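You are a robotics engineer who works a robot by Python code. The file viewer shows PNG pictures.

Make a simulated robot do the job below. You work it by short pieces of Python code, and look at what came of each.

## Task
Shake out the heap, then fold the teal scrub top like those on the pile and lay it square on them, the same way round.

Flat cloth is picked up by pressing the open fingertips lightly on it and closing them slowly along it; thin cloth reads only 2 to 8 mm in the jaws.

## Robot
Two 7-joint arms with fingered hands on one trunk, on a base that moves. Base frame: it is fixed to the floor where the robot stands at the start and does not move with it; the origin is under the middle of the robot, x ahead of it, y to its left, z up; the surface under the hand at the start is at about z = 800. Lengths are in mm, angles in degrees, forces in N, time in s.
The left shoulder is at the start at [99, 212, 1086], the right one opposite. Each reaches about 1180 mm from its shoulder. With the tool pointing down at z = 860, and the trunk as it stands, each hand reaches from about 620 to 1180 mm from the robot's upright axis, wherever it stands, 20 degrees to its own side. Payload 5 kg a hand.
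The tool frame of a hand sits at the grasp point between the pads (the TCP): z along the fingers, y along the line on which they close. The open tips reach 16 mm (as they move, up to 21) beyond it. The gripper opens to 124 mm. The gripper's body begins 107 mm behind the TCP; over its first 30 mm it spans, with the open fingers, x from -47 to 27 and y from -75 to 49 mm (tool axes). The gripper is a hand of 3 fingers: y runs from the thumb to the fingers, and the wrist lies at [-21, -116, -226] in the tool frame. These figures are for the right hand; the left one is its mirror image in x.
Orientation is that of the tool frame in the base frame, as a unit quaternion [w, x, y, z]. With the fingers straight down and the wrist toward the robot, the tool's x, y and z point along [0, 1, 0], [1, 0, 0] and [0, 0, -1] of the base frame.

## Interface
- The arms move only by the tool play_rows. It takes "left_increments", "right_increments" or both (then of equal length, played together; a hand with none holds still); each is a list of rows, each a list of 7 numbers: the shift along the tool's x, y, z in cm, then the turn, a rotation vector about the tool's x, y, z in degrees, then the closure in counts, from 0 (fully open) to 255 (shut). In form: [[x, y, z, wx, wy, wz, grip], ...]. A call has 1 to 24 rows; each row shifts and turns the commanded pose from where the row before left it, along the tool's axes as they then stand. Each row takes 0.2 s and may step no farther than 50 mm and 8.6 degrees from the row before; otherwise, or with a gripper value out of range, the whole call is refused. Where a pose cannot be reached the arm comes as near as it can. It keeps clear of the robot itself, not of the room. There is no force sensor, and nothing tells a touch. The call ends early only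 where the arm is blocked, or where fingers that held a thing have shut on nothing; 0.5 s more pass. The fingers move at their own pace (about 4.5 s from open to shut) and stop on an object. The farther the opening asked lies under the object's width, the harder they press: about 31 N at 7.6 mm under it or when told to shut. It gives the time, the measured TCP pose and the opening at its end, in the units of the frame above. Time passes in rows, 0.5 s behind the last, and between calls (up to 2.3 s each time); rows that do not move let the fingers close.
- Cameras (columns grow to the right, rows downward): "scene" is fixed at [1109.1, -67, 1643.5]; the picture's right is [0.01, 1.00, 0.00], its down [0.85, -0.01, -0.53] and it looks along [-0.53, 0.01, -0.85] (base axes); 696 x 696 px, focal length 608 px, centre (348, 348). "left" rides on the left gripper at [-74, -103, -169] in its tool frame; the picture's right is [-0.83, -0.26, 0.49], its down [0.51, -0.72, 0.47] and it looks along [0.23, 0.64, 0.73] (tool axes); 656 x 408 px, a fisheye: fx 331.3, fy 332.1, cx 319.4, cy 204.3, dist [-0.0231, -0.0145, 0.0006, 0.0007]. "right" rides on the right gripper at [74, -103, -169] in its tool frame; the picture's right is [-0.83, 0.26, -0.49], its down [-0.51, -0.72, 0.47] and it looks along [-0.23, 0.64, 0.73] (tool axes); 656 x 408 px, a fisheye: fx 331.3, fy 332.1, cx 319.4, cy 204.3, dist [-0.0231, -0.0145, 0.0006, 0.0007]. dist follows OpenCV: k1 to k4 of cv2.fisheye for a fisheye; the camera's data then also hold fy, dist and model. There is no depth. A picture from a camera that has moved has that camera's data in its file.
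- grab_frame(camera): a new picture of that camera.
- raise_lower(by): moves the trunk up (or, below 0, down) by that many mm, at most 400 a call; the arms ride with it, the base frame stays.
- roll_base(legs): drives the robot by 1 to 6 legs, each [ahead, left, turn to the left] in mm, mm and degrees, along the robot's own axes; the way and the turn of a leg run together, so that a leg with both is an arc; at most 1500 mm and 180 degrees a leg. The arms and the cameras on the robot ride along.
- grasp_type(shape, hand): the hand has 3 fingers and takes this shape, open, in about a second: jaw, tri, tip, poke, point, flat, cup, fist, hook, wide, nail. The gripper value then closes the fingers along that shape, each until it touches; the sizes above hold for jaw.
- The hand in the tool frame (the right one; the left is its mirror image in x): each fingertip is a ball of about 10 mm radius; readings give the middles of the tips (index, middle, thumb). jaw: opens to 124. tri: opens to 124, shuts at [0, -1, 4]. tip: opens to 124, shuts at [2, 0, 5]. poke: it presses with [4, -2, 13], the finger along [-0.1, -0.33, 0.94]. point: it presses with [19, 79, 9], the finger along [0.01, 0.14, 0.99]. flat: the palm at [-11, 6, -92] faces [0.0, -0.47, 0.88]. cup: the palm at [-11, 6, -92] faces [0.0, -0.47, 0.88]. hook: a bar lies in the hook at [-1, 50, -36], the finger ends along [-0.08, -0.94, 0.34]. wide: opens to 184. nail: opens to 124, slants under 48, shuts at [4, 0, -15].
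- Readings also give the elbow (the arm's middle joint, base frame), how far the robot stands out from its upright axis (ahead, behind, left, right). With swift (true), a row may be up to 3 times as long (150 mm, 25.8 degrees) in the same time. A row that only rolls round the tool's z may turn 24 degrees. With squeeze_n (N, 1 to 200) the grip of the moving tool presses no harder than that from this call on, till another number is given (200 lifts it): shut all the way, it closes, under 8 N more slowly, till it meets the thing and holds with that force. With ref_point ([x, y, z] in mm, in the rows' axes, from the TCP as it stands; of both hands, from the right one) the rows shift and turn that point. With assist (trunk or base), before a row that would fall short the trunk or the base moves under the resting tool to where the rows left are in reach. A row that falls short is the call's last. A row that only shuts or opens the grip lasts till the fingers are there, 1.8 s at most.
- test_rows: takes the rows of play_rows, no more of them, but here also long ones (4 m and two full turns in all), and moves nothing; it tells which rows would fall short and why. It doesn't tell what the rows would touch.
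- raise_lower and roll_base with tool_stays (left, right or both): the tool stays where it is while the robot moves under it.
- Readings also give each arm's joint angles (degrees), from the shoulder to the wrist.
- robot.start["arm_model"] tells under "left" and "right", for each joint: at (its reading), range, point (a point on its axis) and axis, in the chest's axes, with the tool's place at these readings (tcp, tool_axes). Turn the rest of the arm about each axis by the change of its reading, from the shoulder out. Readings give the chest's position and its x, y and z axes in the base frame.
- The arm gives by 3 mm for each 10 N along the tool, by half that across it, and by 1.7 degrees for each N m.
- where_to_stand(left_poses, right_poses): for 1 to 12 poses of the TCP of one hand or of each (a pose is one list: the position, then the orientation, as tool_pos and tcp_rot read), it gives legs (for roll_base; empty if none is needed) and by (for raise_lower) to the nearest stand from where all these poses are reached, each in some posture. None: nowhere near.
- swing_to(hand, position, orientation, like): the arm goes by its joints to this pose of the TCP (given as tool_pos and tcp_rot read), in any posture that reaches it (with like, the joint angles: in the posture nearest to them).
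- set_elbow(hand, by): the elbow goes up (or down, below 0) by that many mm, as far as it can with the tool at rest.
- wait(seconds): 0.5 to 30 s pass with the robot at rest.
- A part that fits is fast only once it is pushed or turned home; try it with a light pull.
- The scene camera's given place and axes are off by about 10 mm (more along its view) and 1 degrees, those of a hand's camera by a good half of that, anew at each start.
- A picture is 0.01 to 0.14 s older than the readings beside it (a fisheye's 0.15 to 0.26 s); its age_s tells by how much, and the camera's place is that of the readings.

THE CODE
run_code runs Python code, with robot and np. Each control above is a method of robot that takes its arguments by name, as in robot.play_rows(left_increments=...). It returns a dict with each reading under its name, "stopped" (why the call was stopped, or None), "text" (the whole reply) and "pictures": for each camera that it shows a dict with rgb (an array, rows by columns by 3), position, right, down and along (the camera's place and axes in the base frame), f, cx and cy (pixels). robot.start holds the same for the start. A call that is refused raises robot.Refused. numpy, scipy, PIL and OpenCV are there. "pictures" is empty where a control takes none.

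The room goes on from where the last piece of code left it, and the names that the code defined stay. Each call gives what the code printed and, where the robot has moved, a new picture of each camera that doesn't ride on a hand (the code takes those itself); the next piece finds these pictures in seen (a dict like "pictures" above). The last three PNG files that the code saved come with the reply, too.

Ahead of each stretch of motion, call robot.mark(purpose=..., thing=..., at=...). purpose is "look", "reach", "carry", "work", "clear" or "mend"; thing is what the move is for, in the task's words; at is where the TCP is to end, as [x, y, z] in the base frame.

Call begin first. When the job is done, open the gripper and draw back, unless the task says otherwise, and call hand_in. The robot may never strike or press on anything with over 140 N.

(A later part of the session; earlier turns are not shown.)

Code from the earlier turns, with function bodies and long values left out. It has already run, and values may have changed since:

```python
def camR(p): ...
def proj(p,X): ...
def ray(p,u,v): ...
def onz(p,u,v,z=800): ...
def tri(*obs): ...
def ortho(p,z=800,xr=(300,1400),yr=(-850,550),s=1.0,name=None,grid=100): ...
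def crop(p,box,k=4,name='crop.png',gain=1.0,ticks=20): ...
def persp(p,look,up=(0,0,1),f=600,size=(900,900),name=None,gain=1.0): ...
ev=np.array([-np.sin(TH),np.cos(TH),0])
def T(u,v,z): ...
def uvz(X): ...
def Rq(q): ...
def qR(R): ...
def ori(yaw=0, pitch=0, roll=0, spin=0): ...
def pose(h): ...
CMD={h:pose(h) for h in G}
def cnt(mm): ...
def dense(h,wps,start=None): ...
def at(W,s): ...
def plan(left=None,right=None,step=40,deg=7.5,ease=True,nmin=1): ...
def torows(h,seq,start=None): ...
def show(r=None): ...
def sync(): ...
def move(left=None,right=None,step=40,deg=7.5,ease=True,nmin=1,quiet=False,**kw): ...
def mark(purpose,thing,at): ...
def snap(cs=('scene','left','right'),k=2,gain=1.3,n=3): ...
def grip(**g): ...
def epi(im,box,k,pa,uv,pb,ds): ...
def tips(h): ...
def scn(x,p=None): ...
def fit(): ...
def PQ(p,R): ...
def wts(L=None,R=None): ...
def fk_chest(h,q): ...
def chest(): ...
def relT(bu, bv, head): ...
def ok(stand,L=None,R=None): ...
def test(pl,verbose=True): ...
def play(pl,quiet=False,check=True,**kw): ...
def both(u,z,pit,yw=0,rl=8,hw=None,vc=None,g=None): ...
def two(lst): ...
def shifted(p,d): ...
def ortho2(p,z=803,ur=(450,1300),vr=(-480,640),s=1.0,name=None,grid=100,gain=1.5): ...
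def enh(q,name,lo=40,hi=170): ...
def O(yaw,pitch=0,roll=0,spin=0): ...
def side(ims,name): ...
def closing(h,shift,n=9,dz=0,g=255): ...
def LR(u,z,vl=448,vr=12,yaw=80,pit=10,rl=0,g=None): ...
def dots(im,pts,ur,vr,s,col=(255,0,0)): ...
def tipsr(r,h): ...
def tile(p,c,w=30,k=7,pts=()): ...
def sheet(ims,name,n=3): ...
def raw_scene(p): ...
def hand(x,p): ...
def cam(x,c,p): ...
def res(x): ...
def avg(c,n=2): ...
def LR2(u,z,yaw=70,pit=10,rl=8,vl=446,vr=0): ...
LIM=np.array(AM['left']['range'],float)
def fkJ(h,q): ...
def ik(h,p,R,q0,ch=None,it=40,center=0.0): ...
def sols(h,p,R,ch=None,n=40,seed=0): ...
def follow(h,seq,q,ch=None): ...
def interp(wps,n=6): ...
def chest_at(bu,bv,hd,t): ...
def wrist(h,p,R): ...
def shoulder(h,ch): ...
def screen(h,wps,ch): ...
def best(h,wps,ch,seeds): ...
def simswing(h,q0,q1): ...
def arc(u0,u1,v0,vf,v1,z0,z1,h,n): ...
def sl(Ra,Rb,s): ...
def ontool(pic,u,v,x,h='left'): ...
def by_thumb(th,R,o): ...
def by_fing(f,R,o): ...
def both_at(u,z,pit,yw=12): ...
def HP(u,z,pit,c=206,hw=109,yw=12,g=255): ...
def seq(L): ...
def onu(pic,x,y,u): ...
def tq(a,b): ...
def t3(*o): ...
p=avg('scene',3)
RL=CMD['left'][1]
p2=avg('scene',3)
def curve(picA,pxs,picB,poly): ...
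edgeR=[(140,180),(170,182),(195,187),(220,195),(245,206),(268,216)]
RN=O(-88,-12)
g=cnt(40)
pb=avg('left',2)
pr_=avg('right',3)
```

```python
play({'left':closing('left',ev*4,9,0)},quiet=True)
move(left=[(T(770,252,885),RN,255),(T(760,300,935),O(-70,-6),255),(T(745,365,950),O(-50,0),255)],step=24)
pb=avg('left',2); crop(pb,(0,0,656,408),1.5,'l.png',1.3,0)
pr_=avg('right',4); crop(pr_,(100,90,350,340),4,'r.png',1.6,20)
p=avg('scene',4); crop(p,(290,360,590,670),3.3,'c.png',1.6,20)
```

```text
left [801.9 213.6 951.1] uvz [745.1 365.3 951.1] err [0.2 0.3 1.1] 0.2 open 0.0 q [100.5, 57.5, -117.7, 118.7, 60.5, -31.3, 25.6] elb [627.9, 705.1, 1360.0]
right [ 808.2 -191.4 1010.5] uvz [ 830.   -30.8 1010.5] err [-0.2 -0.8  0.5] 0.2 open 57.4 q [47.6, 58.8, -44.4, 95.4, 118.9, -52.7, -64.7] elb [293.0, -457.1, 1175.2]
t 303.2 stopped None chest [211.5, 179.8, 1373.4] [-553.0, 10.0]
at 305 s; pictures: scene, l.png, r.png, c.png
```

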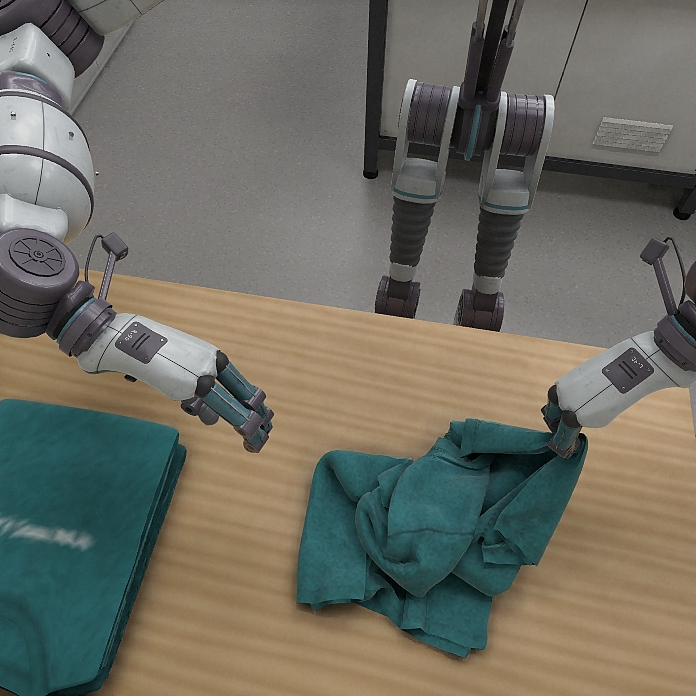

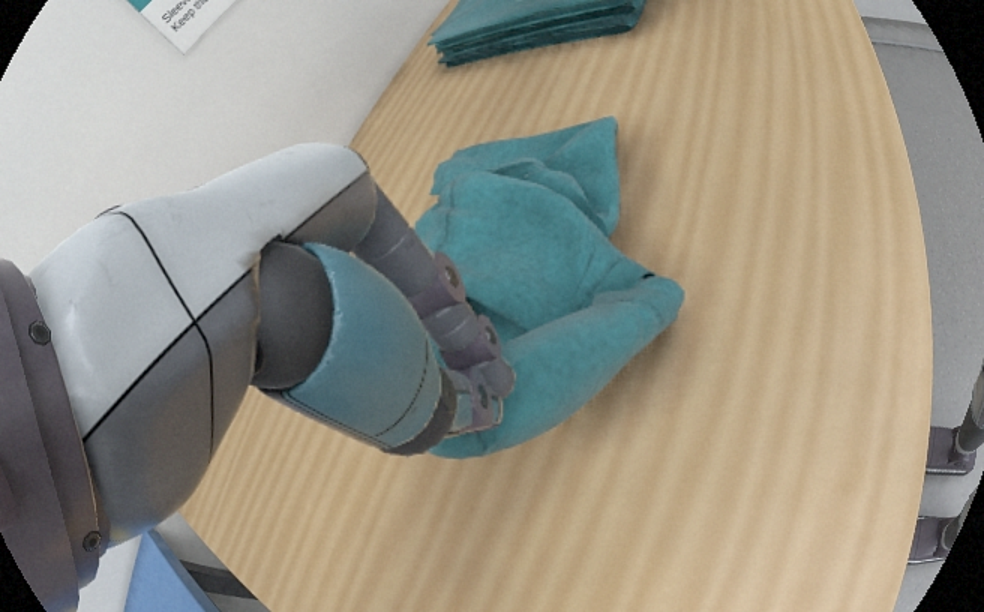

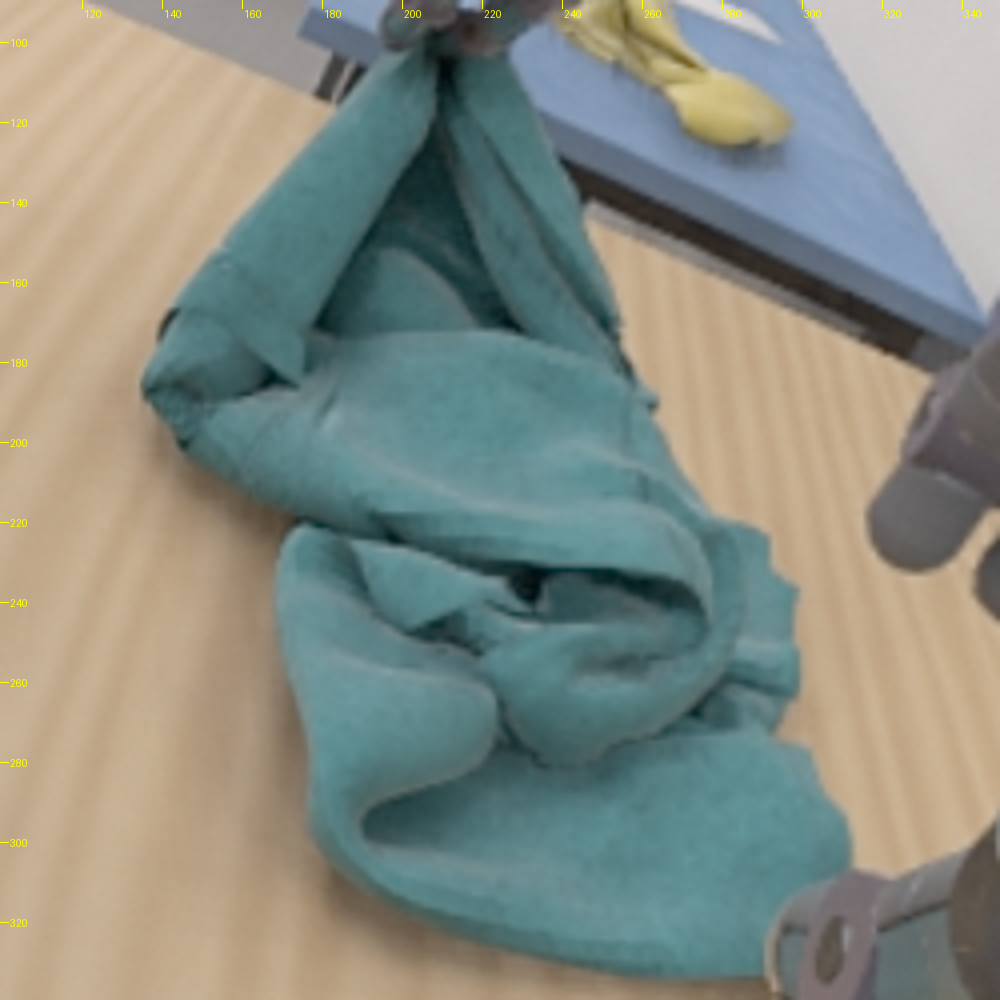

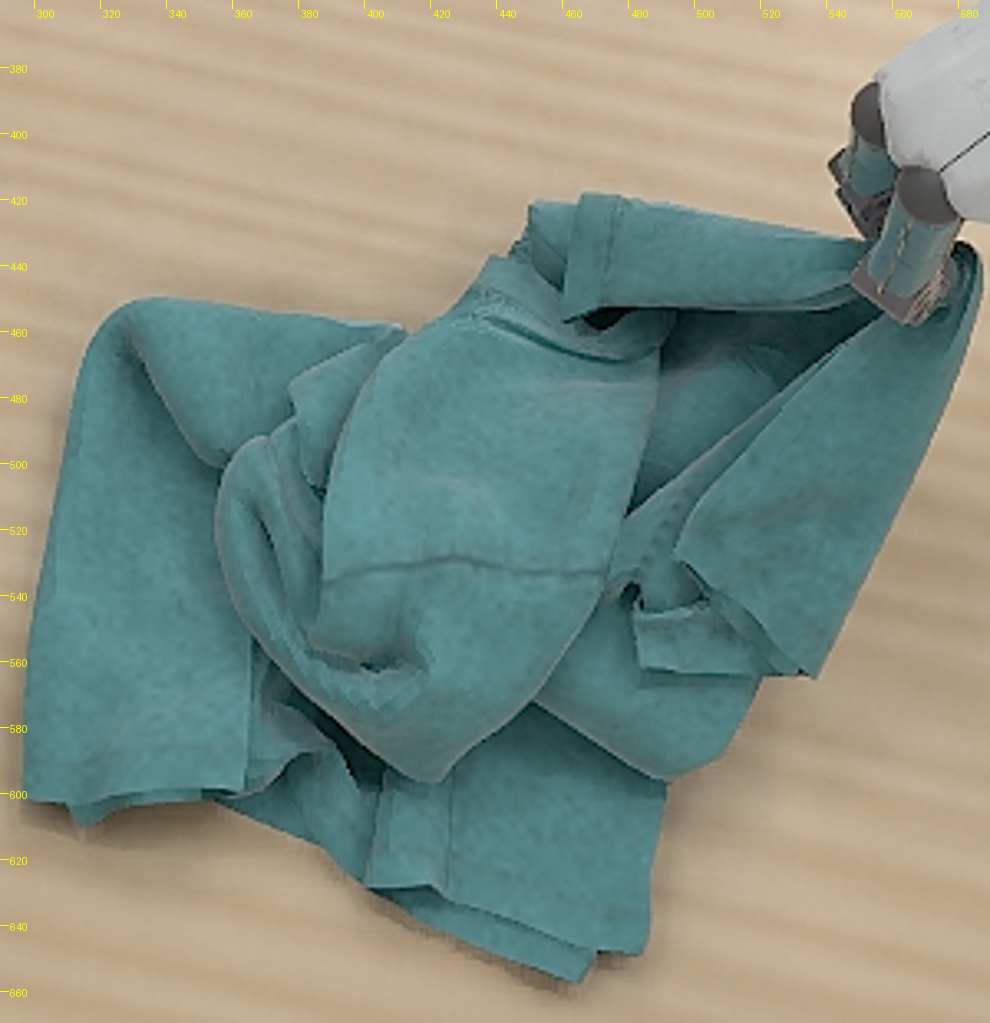

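```python
edgeR=[(190,173),(215,171),(235,174),(255,182),(265,200)]
curve(p,[(487,480),(482,505),(478,520),(474,533),(465,553)],pr_,edgeR)
curve(p,[(455,533),(427,529)],pr_,[(256,183),(260,200),(263,215)])
for yw in (80,95,105):
    print(yw,test(plan(right=[(T(860,150,980),O(80,10),cnt(40)),(T(872,262,920),O(yw,-10),cnt(40)),(T(872,262,860),O(yw,-10),cnt(40))])))
```

```text
(487, 480) [791.9 287.7 858.7] [0.1, 0.1]
(482, 505) [834.7 279.1 880.1] [0.1, 0.1]
(478, 520) [856.3 274.4 883.5] [0.2, 0.2]
(474, 533) [872.6 270.8 882.4] [0.2, 0.2]
(465, 553) [895.3 263.2 867.2] [0.3, 0.3]
(455, 533) [876.1 247.7 880.4] [0.2, 0.2]
(427, 529) [877.2 212.6 881.2] [0.2, 0.2]
every row is in reach
80 True
every row is in reach
95 True
every row is in reach
105 True
at 308 s; pictures: scene
```

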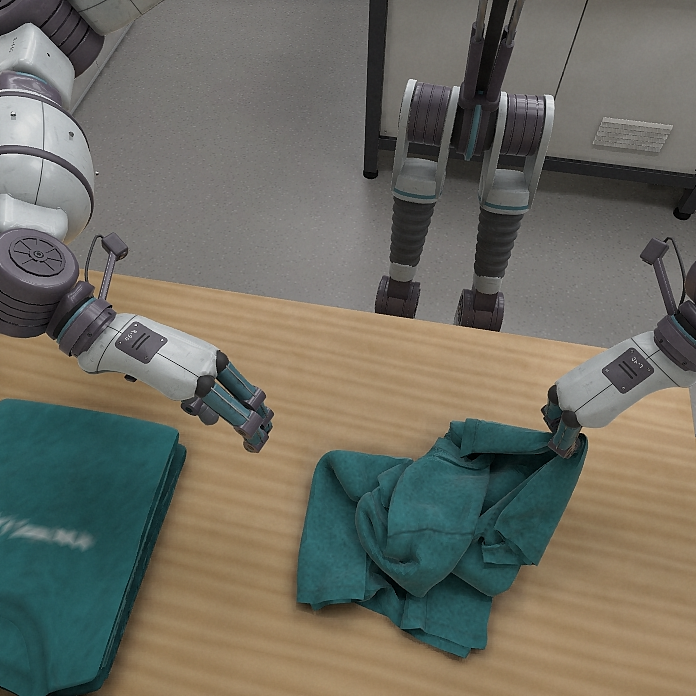

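```python
RN=O(80,-12); g=cnt(40)
mark('mend','teal scrub top: take the right shoulder end',T(868,262,873))
move(right=[(T(855,150,990),O(78,8),g),(T(867,258,925),RN,g),(T(868,262,873),RN,g)],left=[(T(748,380,960),O(-46,0),255),(T(750,390,965),O(-42,0),255),(T(750,392,965),O(-42,0),255)],step=[40,35,20])
print([uvz(t) for t in tips('right')])
pr_=avg('right',2); crop(pr_,(160,140,440,408),3.5,'r.png',1.5,20)
pb=avg('left',2); crop(pb,(0,0,656,408),1.5,'l.png',1.3,0)
```

```text
left [811.8 238.7 965.9] uvz [750.  391.8 965.9] err [-0.1 -0.2  0.9] 0.2 open 0.0 q [100.0, 60.8, -115.3, 120.3, 56.7, -35.1, 33.2] elb [609.2, 726.1, 1359.0]
right [902.9  88.8 874.2] uvz [868.5 262.5 874.2] err [0.5 0.4 1.2] 0.3 open 38.8 q [69.6, 22.1, -75.0, 79.2, 74.7, -65.2, -28.9] elb [552.0, -256.1, 1153.1]
t 310.6 stopped None chest [211.1, 180.2, 1373.7] [-553.0, 10.0]
[array([864.3, 291.2, 863.1]), array([888.6, 288.2, 863.1]), array([862.6, 232.3, 876.5])]
at 311 s; pictures: scene, r.png, l.png
```

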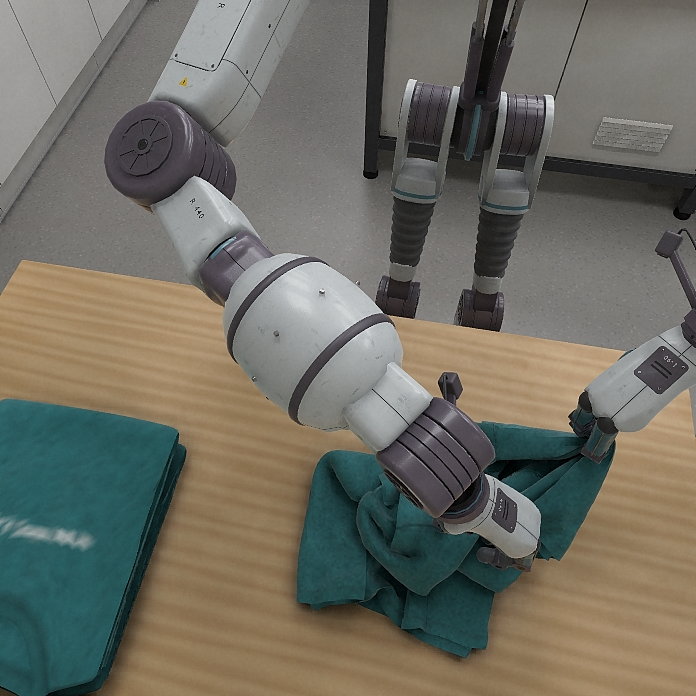

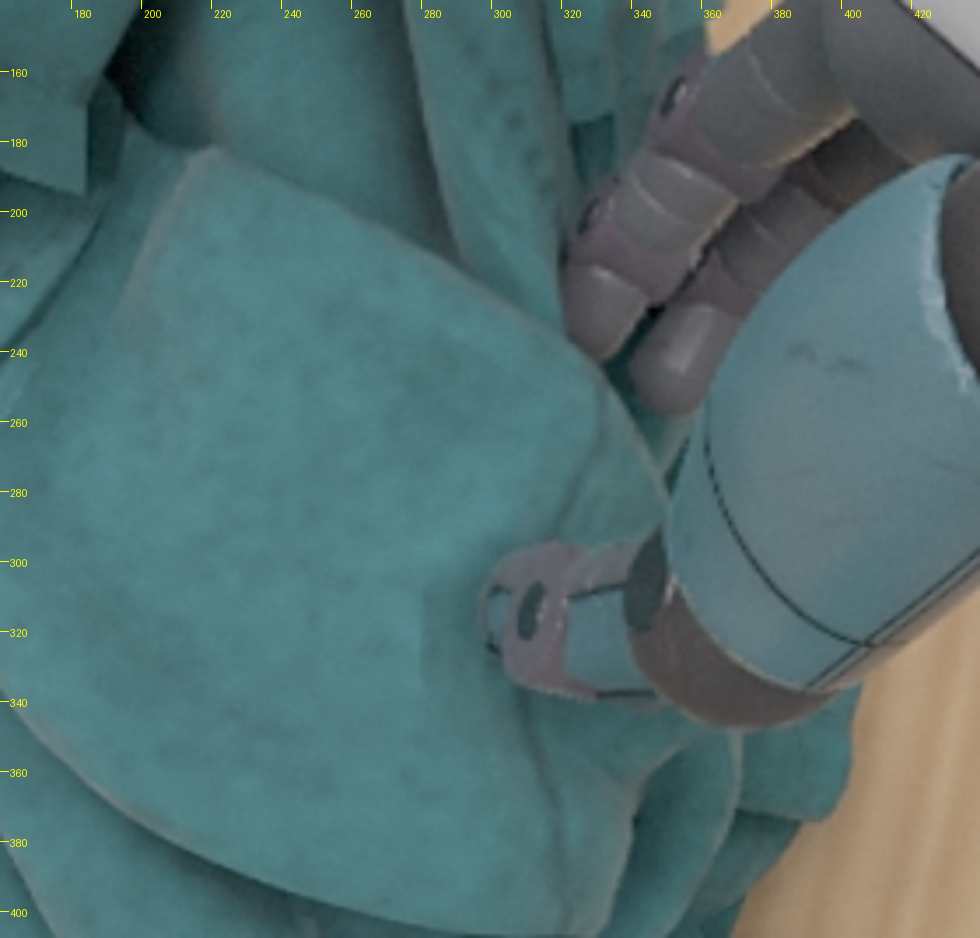

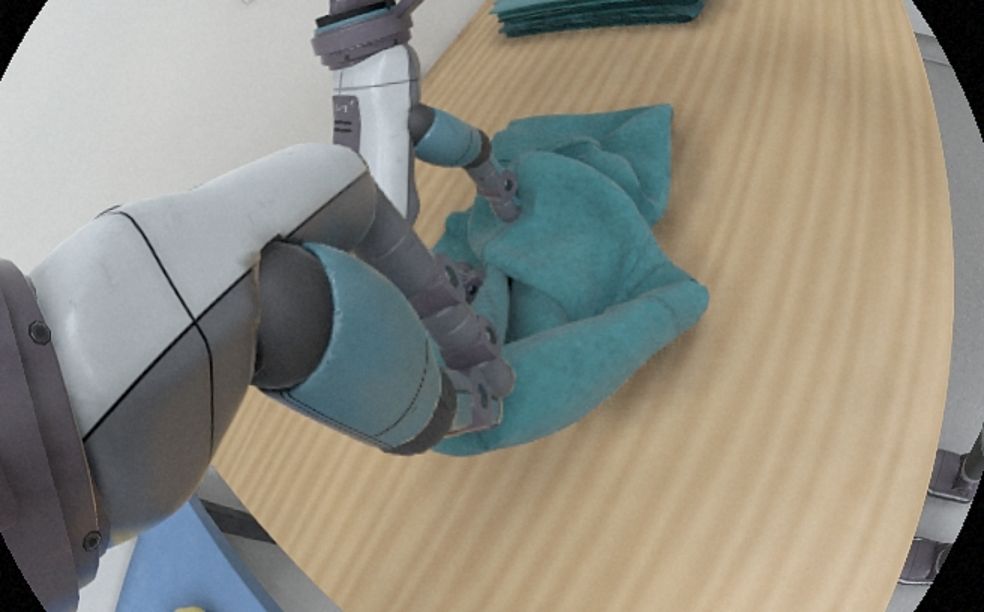

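```python
def SP(u,z,pit,hw=195,yw=25,c=215,g=255): return (T(u,c+hw,z),O(-yw,pit),g),(T(u,c-hw,z),O(yw,pit),g)
def sq(L):
    a=[SP(*x) for x in L]; return dict(left=[x[0] for x in a],right=[x[1] for x in a])
play({'right':closing('right',-ev*3,9,0)},quiet=True)
mark('mend','teal scrub top: hang it from both shoulders',T(860,410,1470))
top=sq([(830,1200,15,180,30),(860,1470,35,195,25)])
pl=plan(left=[(T(760,392,990),O(-40,2),255),(T(785,392,1060),O(-36,6),255)]+top['left'],right=[(T(866,248,915),O(76,-8),255),(T(845,140,1030),O(52,4),255)]+top['right'],step=[20,32,36,40])
print(len(pl['left']),test(pl))
play(pl)
p=avg('scene',2)
pb=avg('left',2); crop(pb,(0,0,656,408),1.5,'l.png',1.3,0)
pr_=avg('right',2); crop(pr_,(0,0,656,408),1.5,'r.png',1.3,0)
```

```text
every row is in reach
21 True
left [ 924.3  236.1 1470.3] uvz [ 860.8  411.1 1470.3] err [1.  0.9 0.3] 0.4 open 0.0 q [126.6, 66.7, -92.8, 118.8, 67.5, -43.5, 44.4] elb [552.2, 761.1, 1470.0]
right [ 847.9 -148.5 1470. ] uvz [ 860.6   19.  1470. ] err [ 0.4 -1.1  0. ] 0.5 open 0.0 q [85.4, 58.0, -41.8, 118.5, 63.4, -63.4, 32.0] elb [378.1, -471.1, 1328.9]
t 322.6 stopped None chest [212.0, 179.7, 1373.0] [-553.0, 10.0]
at 324 s; pictures: scene, l.png, r.png
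```

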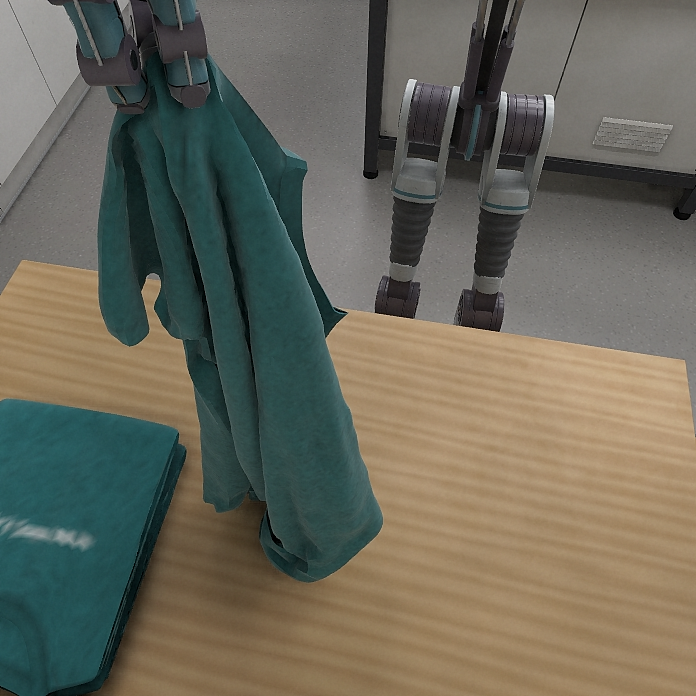

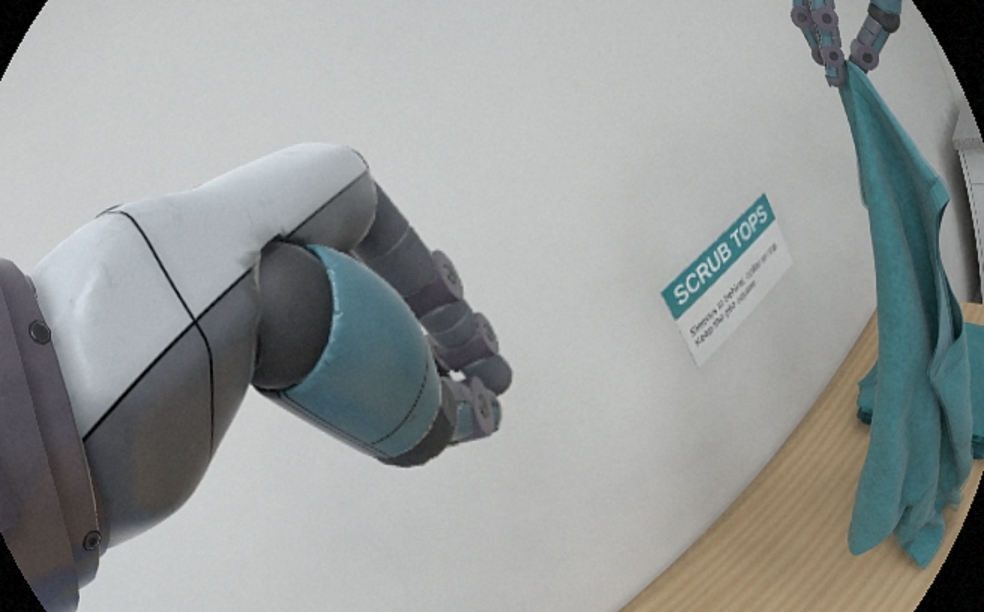

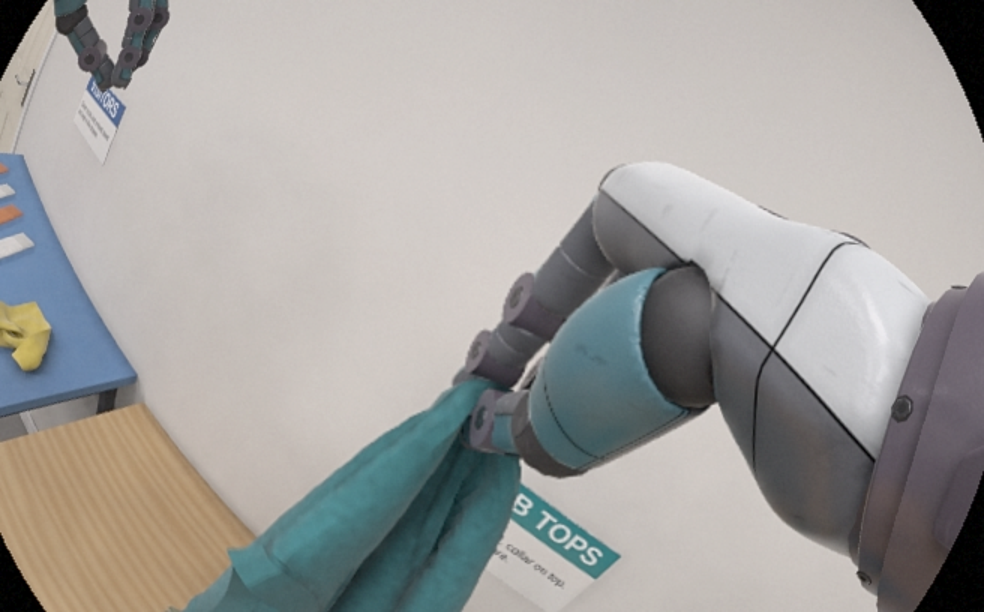

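```python
pb=avg('left',4); crop(pb,(540,20,656,390),3,'l.png',1.5,20)
p=avg('scene',3); crop(p,(80,60,400,600),2,'c.png',1.6,20)
print(t3((p,305,160),(pb,630,131)))
for q_ in ((622,248),(640,300),(628,215)): print(t3((p,347,313),(pb,*q_)))
```

```text
(array([ 787. ,   65. , 1366.1]), [0.8, 0.8])
(array([ 809.5,  100.4, 1222.1]), [3.4, 3.4])
(array([ 765.1,  101.2, 1145. ]), [15.3, 15.3])
(array([ 813.8,   91. , 1251.8]), [14.5, 14.5])
at 325 s; pictures: l.png, c.png
```

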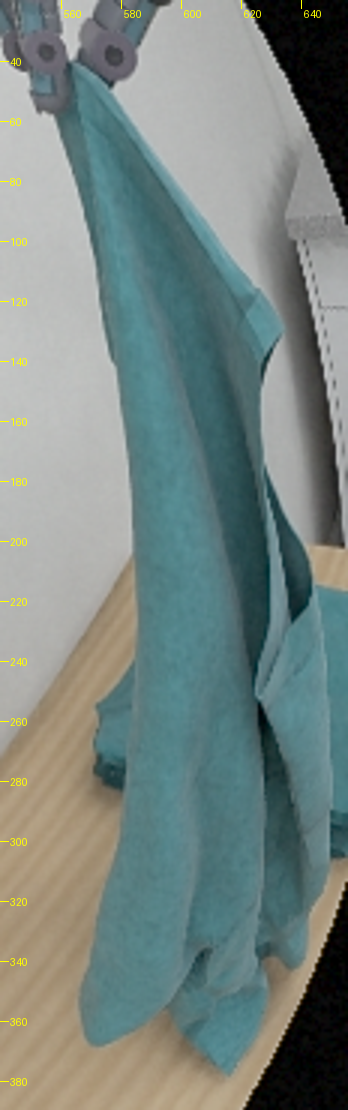

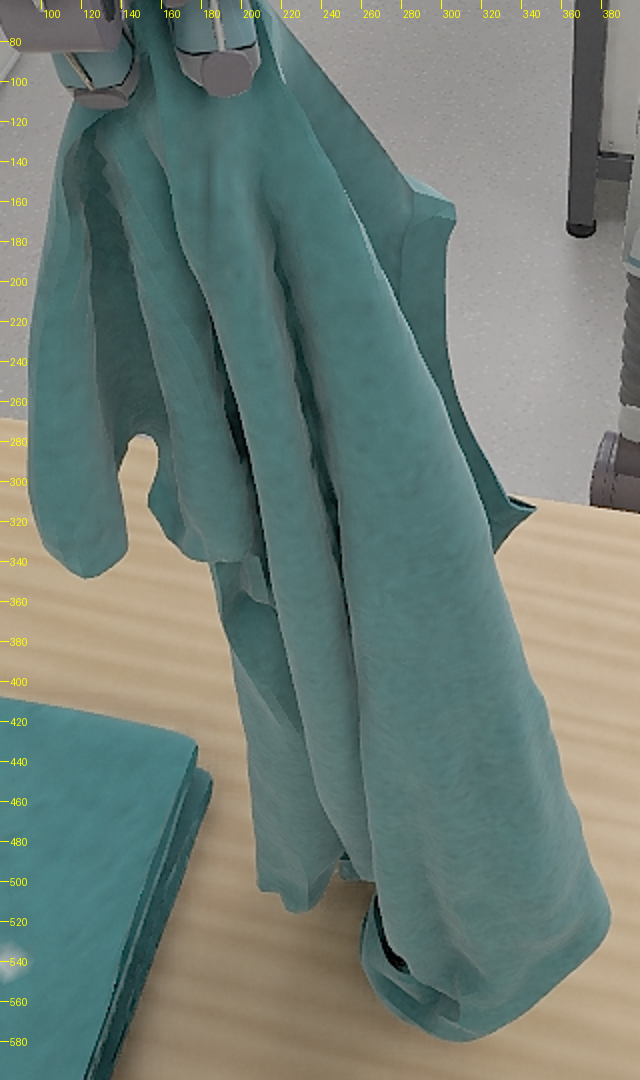

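```python
g=cnt(70)
mark('mend','teal scrub top: take the left shoulder end in the air',T(780,230,1095))
pl=plan(left=[(T(820,370,1280),O(-10,20,-35),g),(T(780,230,1095),O(10,5,-78),g)],step=45)
print(test(pl))
play(pl)
pb=avg('left',4); crop(pb,(0,0,656,408),1.7,'l.png',1.4,20)
p=avg('scene',3)
```

```text
every row is in reach
True
left [ 809.2   74.4 1094.9] uvz [ 779.3  230.2 1094.9] err [-0.6  0.3 -0.1] 0.4 open 69.2 q [49.4, 55.8, -67.9, 125.4, -18.0, -28.1, 159.4] elb [545.1, 713.2, 1152.0]
right [ 848.  -148.3 1470.5] uvz [ 860.7   19.2 1470.5] err [ 0.5 -0.9  0.5] 0.2 open 0.0 q [85.0, 58.1, -41.6, 118.5, 63.4, -62.9, 32.4] elb [376.1, -471.1, 1327.9]
t 328.7 stopped None chest [211.8, 179.8, 1373.3] [-553.0, 10.0]
at 330 s; pictures: scene, l.png
```

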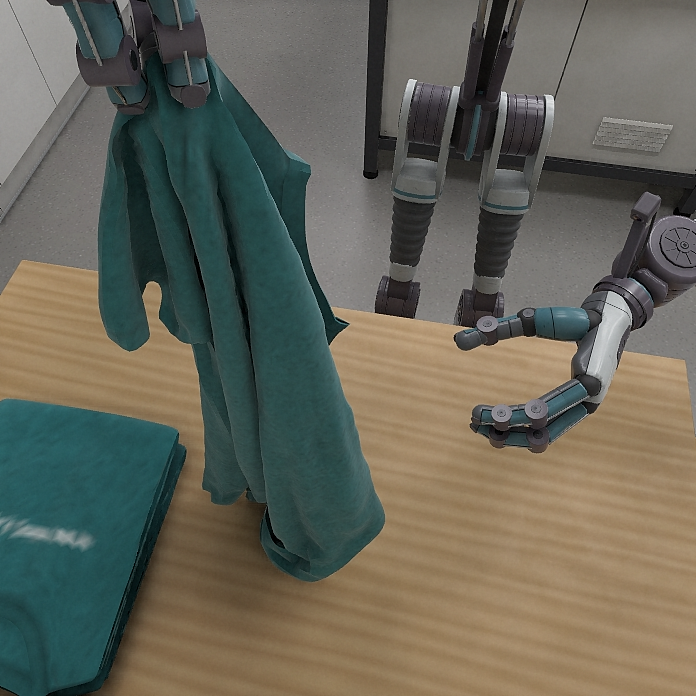

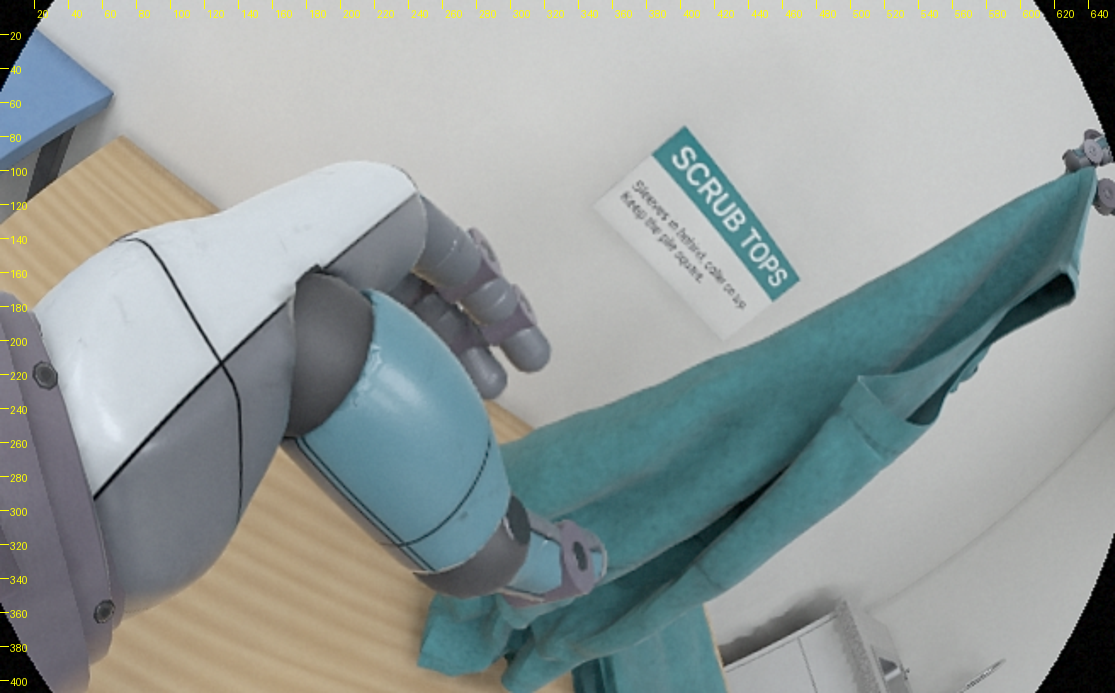

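```python
def moved(pic,Pnow,Rnow,P2,R2):
    D=R2*Rnow.inv(); q=dict(pic); q['position']=P2+D.apply(np.asarray(pic['position'])-Pnow)
    for k in ('right','down','along'): q[k]=D.apply(pic[k])
    return q
old=moved(pb,*pose('left'),T(860.8,411.1,1470.3),O(-25,35))
print('neck',t3((pb,505,221),(old,625,251)),t3((pb,505,221),(p,349,324)))
print('sh end',t3((pb,408,332),(old,638,296)),'outer',t3((pb,424,350),(old,649,292)))
curve(pb,[(480,255),(455,285),(430,312),(408,332),(385,352)],old,[(625,251),(630,270),(638,296),(643,320),(640,335)])
crop(pb,(330,200,560,408),4.8,'l.png',1.5,10)
print(uvz(pb['position']))
```

```text
neck (array([ 811.9,   99.4, 1208.5]), [2.6, 2.6]) (array([ 811.2,  101.3, 1209.1]), [2.4, 2.4])
sh end (array([ 803.1,   48.4, 1059.5]), [0.9, 0.9]) outer (array([ 780. ,   38.4, 1066.1]), [0.7, 0.7])
(480, 255) [ 738.4  194.8 1181. ] [0.0, 0.0]
(455, 285) [ 809.2   70.9 1133.1] [0.0, 0.0]
(430, 312) [ 752.6  149.1 1125.9] [0.0, 0.0]
(408, 332) [ 815.5   27.9 1049.8] [0.0, 0.0]
(385, 352) [830.4 -16.7 988.3] [0.0, 0.0]
[ 635.7  348.7 1195.4]
at 330 s; pictures: l.png
```

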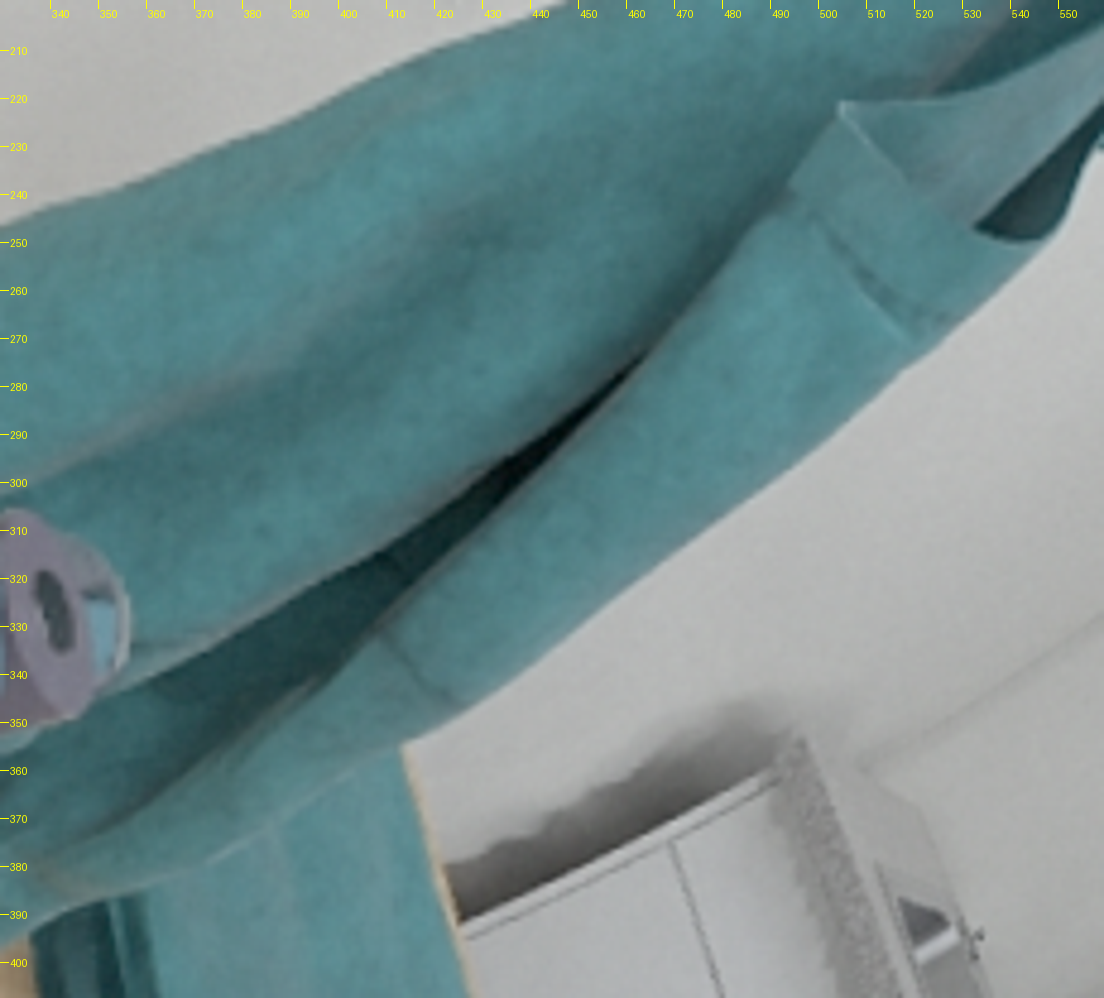

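```python
print(LIM.tolist())
for yw,rl in ((25,-78),(35,-78),(35,-65),(45,-65),(45,-55)):
    R_=O(yw,5,rl); zt=R_.apply([0,0,1]); tgt=T(793,38,1075)
    print(yw,rl,test(plan(left=[(tgt-zt*80,R_,cnt(50)),(tgt,R_,cnt(50))])))
```

```text
[[-66.0, 170.0], [-23.0, 147.0], [-147.0, 147.0], [2.0, 144.0], [-164.0, 164.0], [-115.0, 115.0], [-172.0, 172.0]]
every row is in reach
25 -78 True
every row is in reach
35 -78 True
every row is in reach
35 -65 True
every row is in reach
45 -65 True
every row is in reach
45 -55 True
at 330 s; pictures: scene
```

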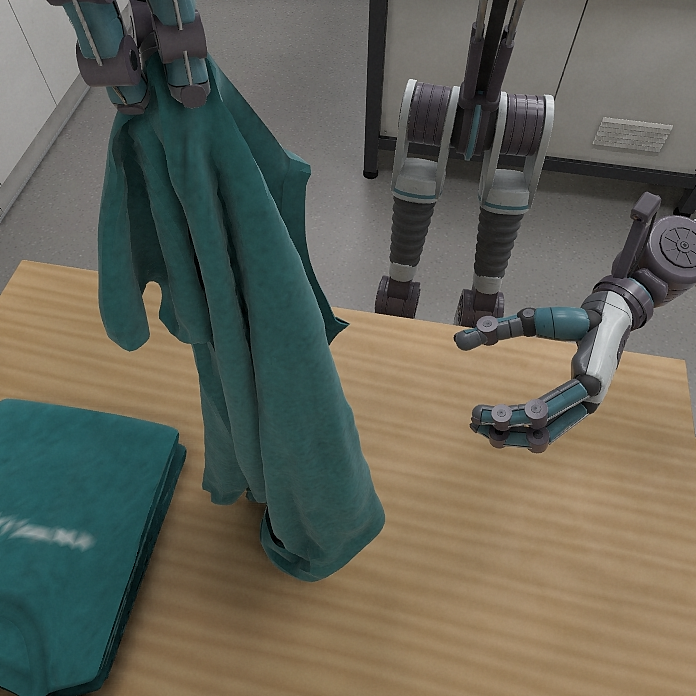

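```python
RA=O(28,3,-72); zt=RA.apply([0,0,1]); tgt=T(793,38,1072); g=cnt(50)
pb0=pb
move(left=[(tgt-zt*75,RA,g)],step=35)
pb=avg('left',4); im=crop(pb,(240,150,560,408),3.5,None,1.5,20); im.save('l.png')
p=avg('scene',2)
print([uvz(t) for t in tips('left')],uvz(pb['position']))
print([proj(pb,T(*x)).round() for x in ((803,48,1060),(780,38,1066),(811,100,1209))])
```

```text
left [ 760.1  -49.2 1096.9] uvz [ 755.2   99.4 1096.9] err [-0.8  0.5  1.8] 0.2 open 49.2 q [45.2, 31.5, -68.0, 129.1, -19.0, -67.9, 142.5] elb [572.2, 549.2, 1034.0]
right [ 847.5 -147.4 1471.3] uvz [ 860.    20.  1471.3] err [-0.   0.   1.3] 0.2 open 0.0 q [84.9, 58.1, -41.7, 118.5, 63.3, -62.8, 32.3] elb [376.2, -471.0, 1328.9]
t 331.6 stopped None chest [211.5, 180.5, 1373.7] [-553.0, 10.0]
[array([ 788.5,  110.1, 1103.9]), array([ 785.5,  117.1, 1082. ]), array([ 725.7,   77.2, 1095.2])] [ 590.6  162.5 1212.2]
[array([341., 284.]), array([353., 305.]), array([430., 111.])]
at 332 s; pictures: scene, l.png
```

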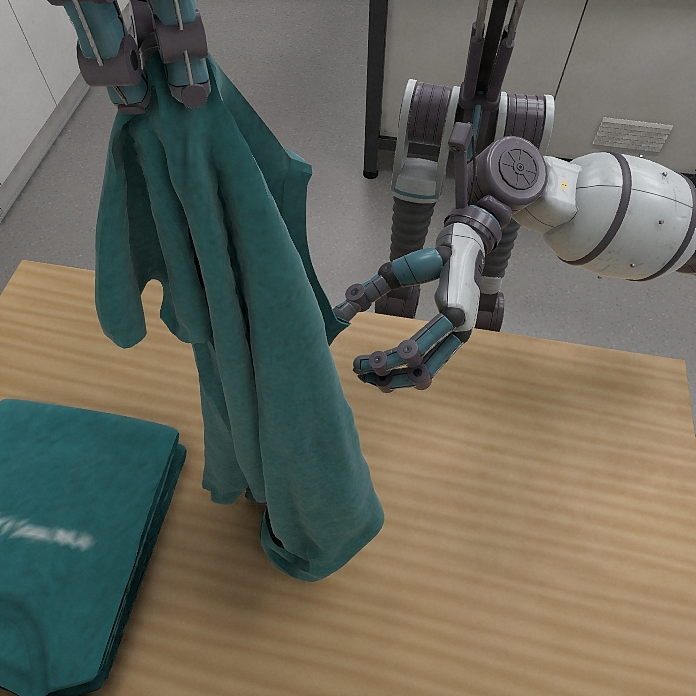

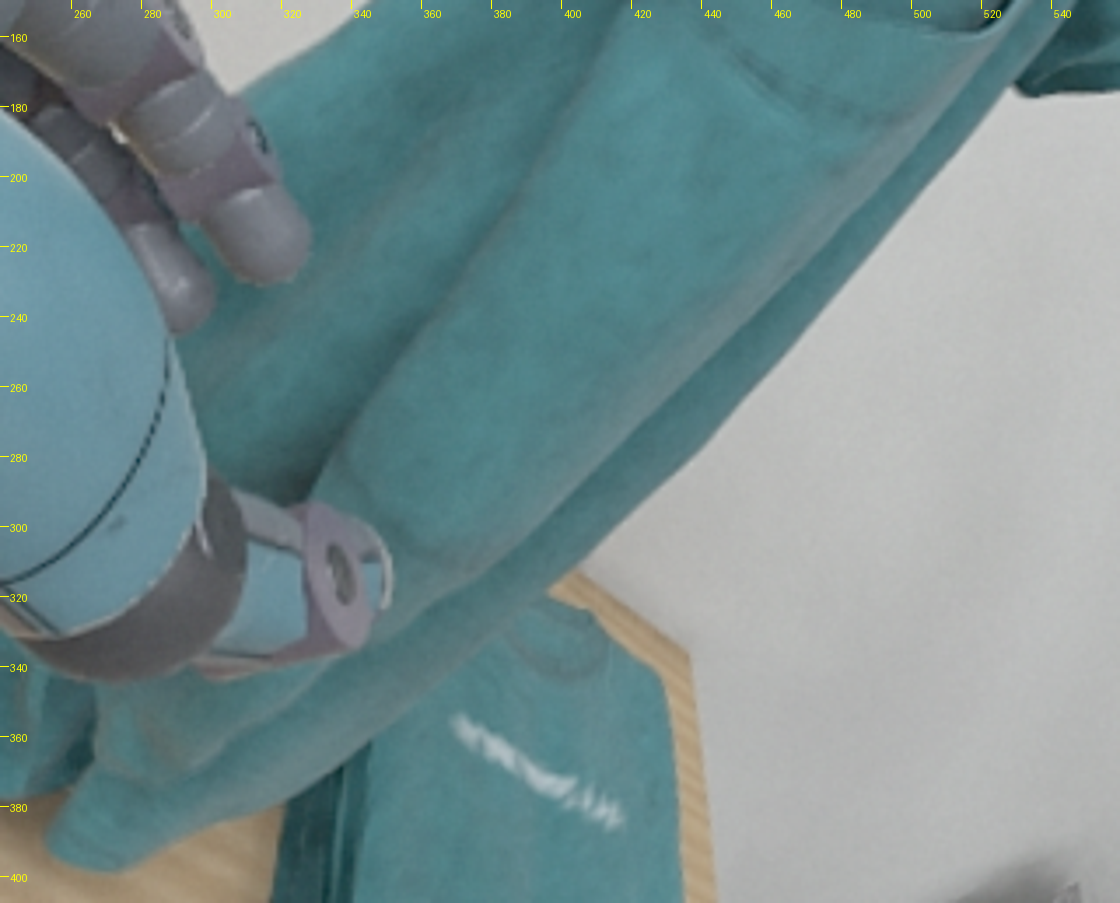

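```python
print(t3((pb,335,280),(pb0,408,332)),t3((pb,352,300),(pb0,420,347)),t3((pb,372,312),(pb0,425,350)))
curve(pb,[(380,218),(360,243),(345,265),(335,280)],pb0,[(492,240),(465,272),(430,310),(408,332),(380,355)])
e=T(803,50,1062); print(RA.inv().apply(e-tgt))
```

```text
(array([ 799.3,   56.5, 1062.5]), [0.3, 0.3]) (array([ 785.3,   39. , 1064.2]), [1.2, 1.2]) (array([ 792.5,   11.3, 1058.6]), [2.7, 2.7])
(380, 218) [ 811.3   67.2 1125. ] [0.3, 0.3]
(360, 243) [ 805.2   65.1 1101.2] [0.4, 0.4]
(345, 265) [ 801.8   60.3 1078.7] [0.3, 0.3]
(335, 280) [ 799.3   56.5 1062.5] [0.3, 0.3]
[11.33396799 14.57528835 -1.76128904]
at 332 s; pictures: none, as the robot has not moved
```

```python
tg=tgt+zt*4
move(left=[(tg,RA,g)],step=22)
pb=avg('left',2); crop(pb,(240,150,560,408),3.2,'a.png',1.5,20)
play({'left':closing('left',-RA.apply([0,1,0])*3,10,0)})
pb=avg('left',2); crop(pb,(240,150,560,408),3.2,'l.png',1.5,20)
```

```text
left [ 785.6 -120.6 1072.2] uvz [ 794.1   34.3 1072.2] err [-1.  -0.3  1.4] 0.3 open 49.6 q [47.1, 23.2, -69.6, 118.7, -21.1, -65.8, 143.2] elb [586.1, 481.0, 1020.0]
right [ 847.6 -147.8 1470.9] uvz [ 860.2   19.6 1470.9] err [ 0.1 -0.4  0.9] 0.2 open 0.0 q [85.0, 58.1, -41.6, 118.5, 63.4, -62.9, 32.3] elb [376.2, -471.0, 1328.9]
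t 333.8 stopped None chest [211.5, 180.0, 1373.4] [-553.0, 10.0]
left [ 783.9 -121.1 1071.7] uvz [ 792.5   33.5 1071.7] err [0.1 0.2 1. ] 0.3 open 0.0 q [46.9, 23.1, -69.6, 118.8, -21.2, -65.9, 143.1] elb [585.0, 480.0, 1019.1]
right [ 847.6 -148.  1470.5] uvz [ 860.2   19.5 1470.5] err [ 0.1 -0.6  0.5] 0.2 open 0.0 q [85.0, 58.1, -41.7, 118.5, 63.4, -62.9, 32.3] elb [376.2, -471.0, 1328.9]
t 338.9 stopped None chest [211.4, 180.0, 1373.4] [-553.0, 10.0]
at 339 s; pictures: scene, a.png, l.png
```

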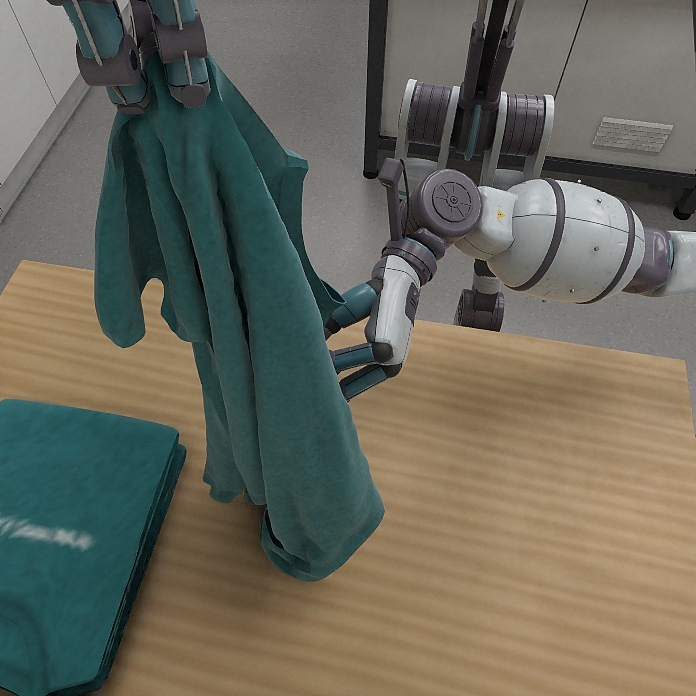

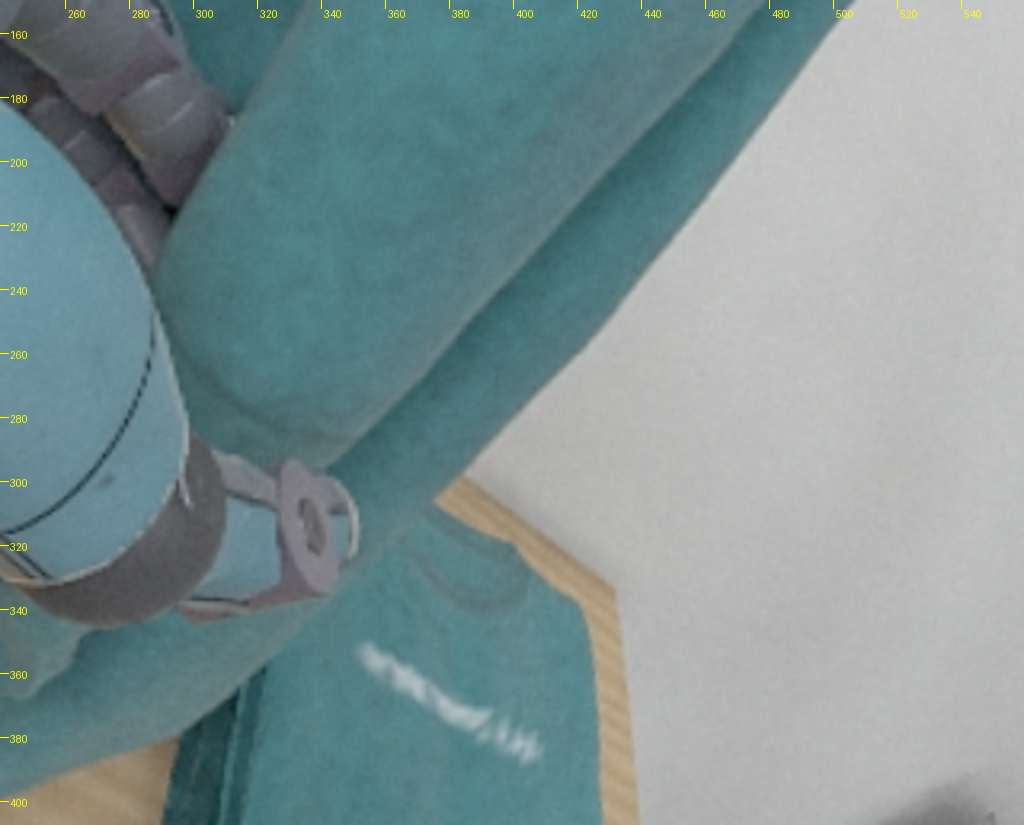

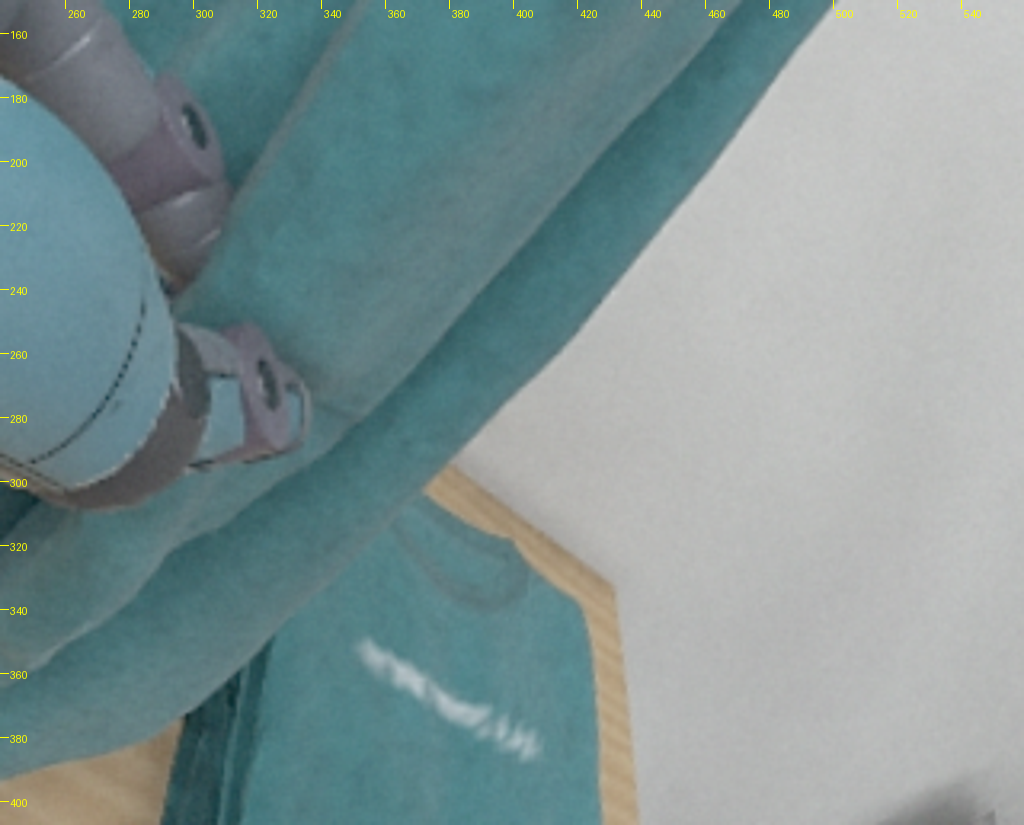

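```python
mark('mend','teal scrub top: hang it from both shoulders',T(860,405,1470))
W=[]
for a,R_ in ((20,O(18,8,-62)),(45,O(3,18,-42)),(70,O(-10,28,-20)),(90,O(-20,35,-5))):
    W.append((T(795+65*a/90,20+385*np.sin(np.radians(a)),1470-385*np.cos(np.radians(a))),R_,255))
pl=plan(left=W,step=36); print(len(pl['left']),test(pl))
play(pl)
p=avg('scene',2)
pb=avg('left',2); crop(pb,(0,0,656,408),1.5,'l.png',1.3,0)
pr_=avg('right',2); crop(pr_,(0,0,656,408),1.5,'r.png',1.3,0)
```

```text
every row is in reach
18 True
left [ 923.8  230.7 1469.6] uvz [ 861.4  405.7 1469.6] err [ 1.5  0.5 -0.4] 0.4 open 0.0 q [103.3, 64.1, -64.8, 120.1, 61.4, -55.8, 49.0] elb [588.1, 744.0, 1400.0]
right [ 847.9 -148.1 1470.3] uvz [ 860.5   19.4 1470.3] err [ 0.4 -0.7  0.3] 0.3 open 0.0 q [85.2, 58.1, -41.5, 118.6, 63.4, -63.0, 32.4] elb [376.8, -471.0, 1328.0]
t 343.4 stopped None chest [212.5, 179.5, 1372.5] [-553.0, 10.0]
at 344 s; pictures: scene, l.png, r.png
```

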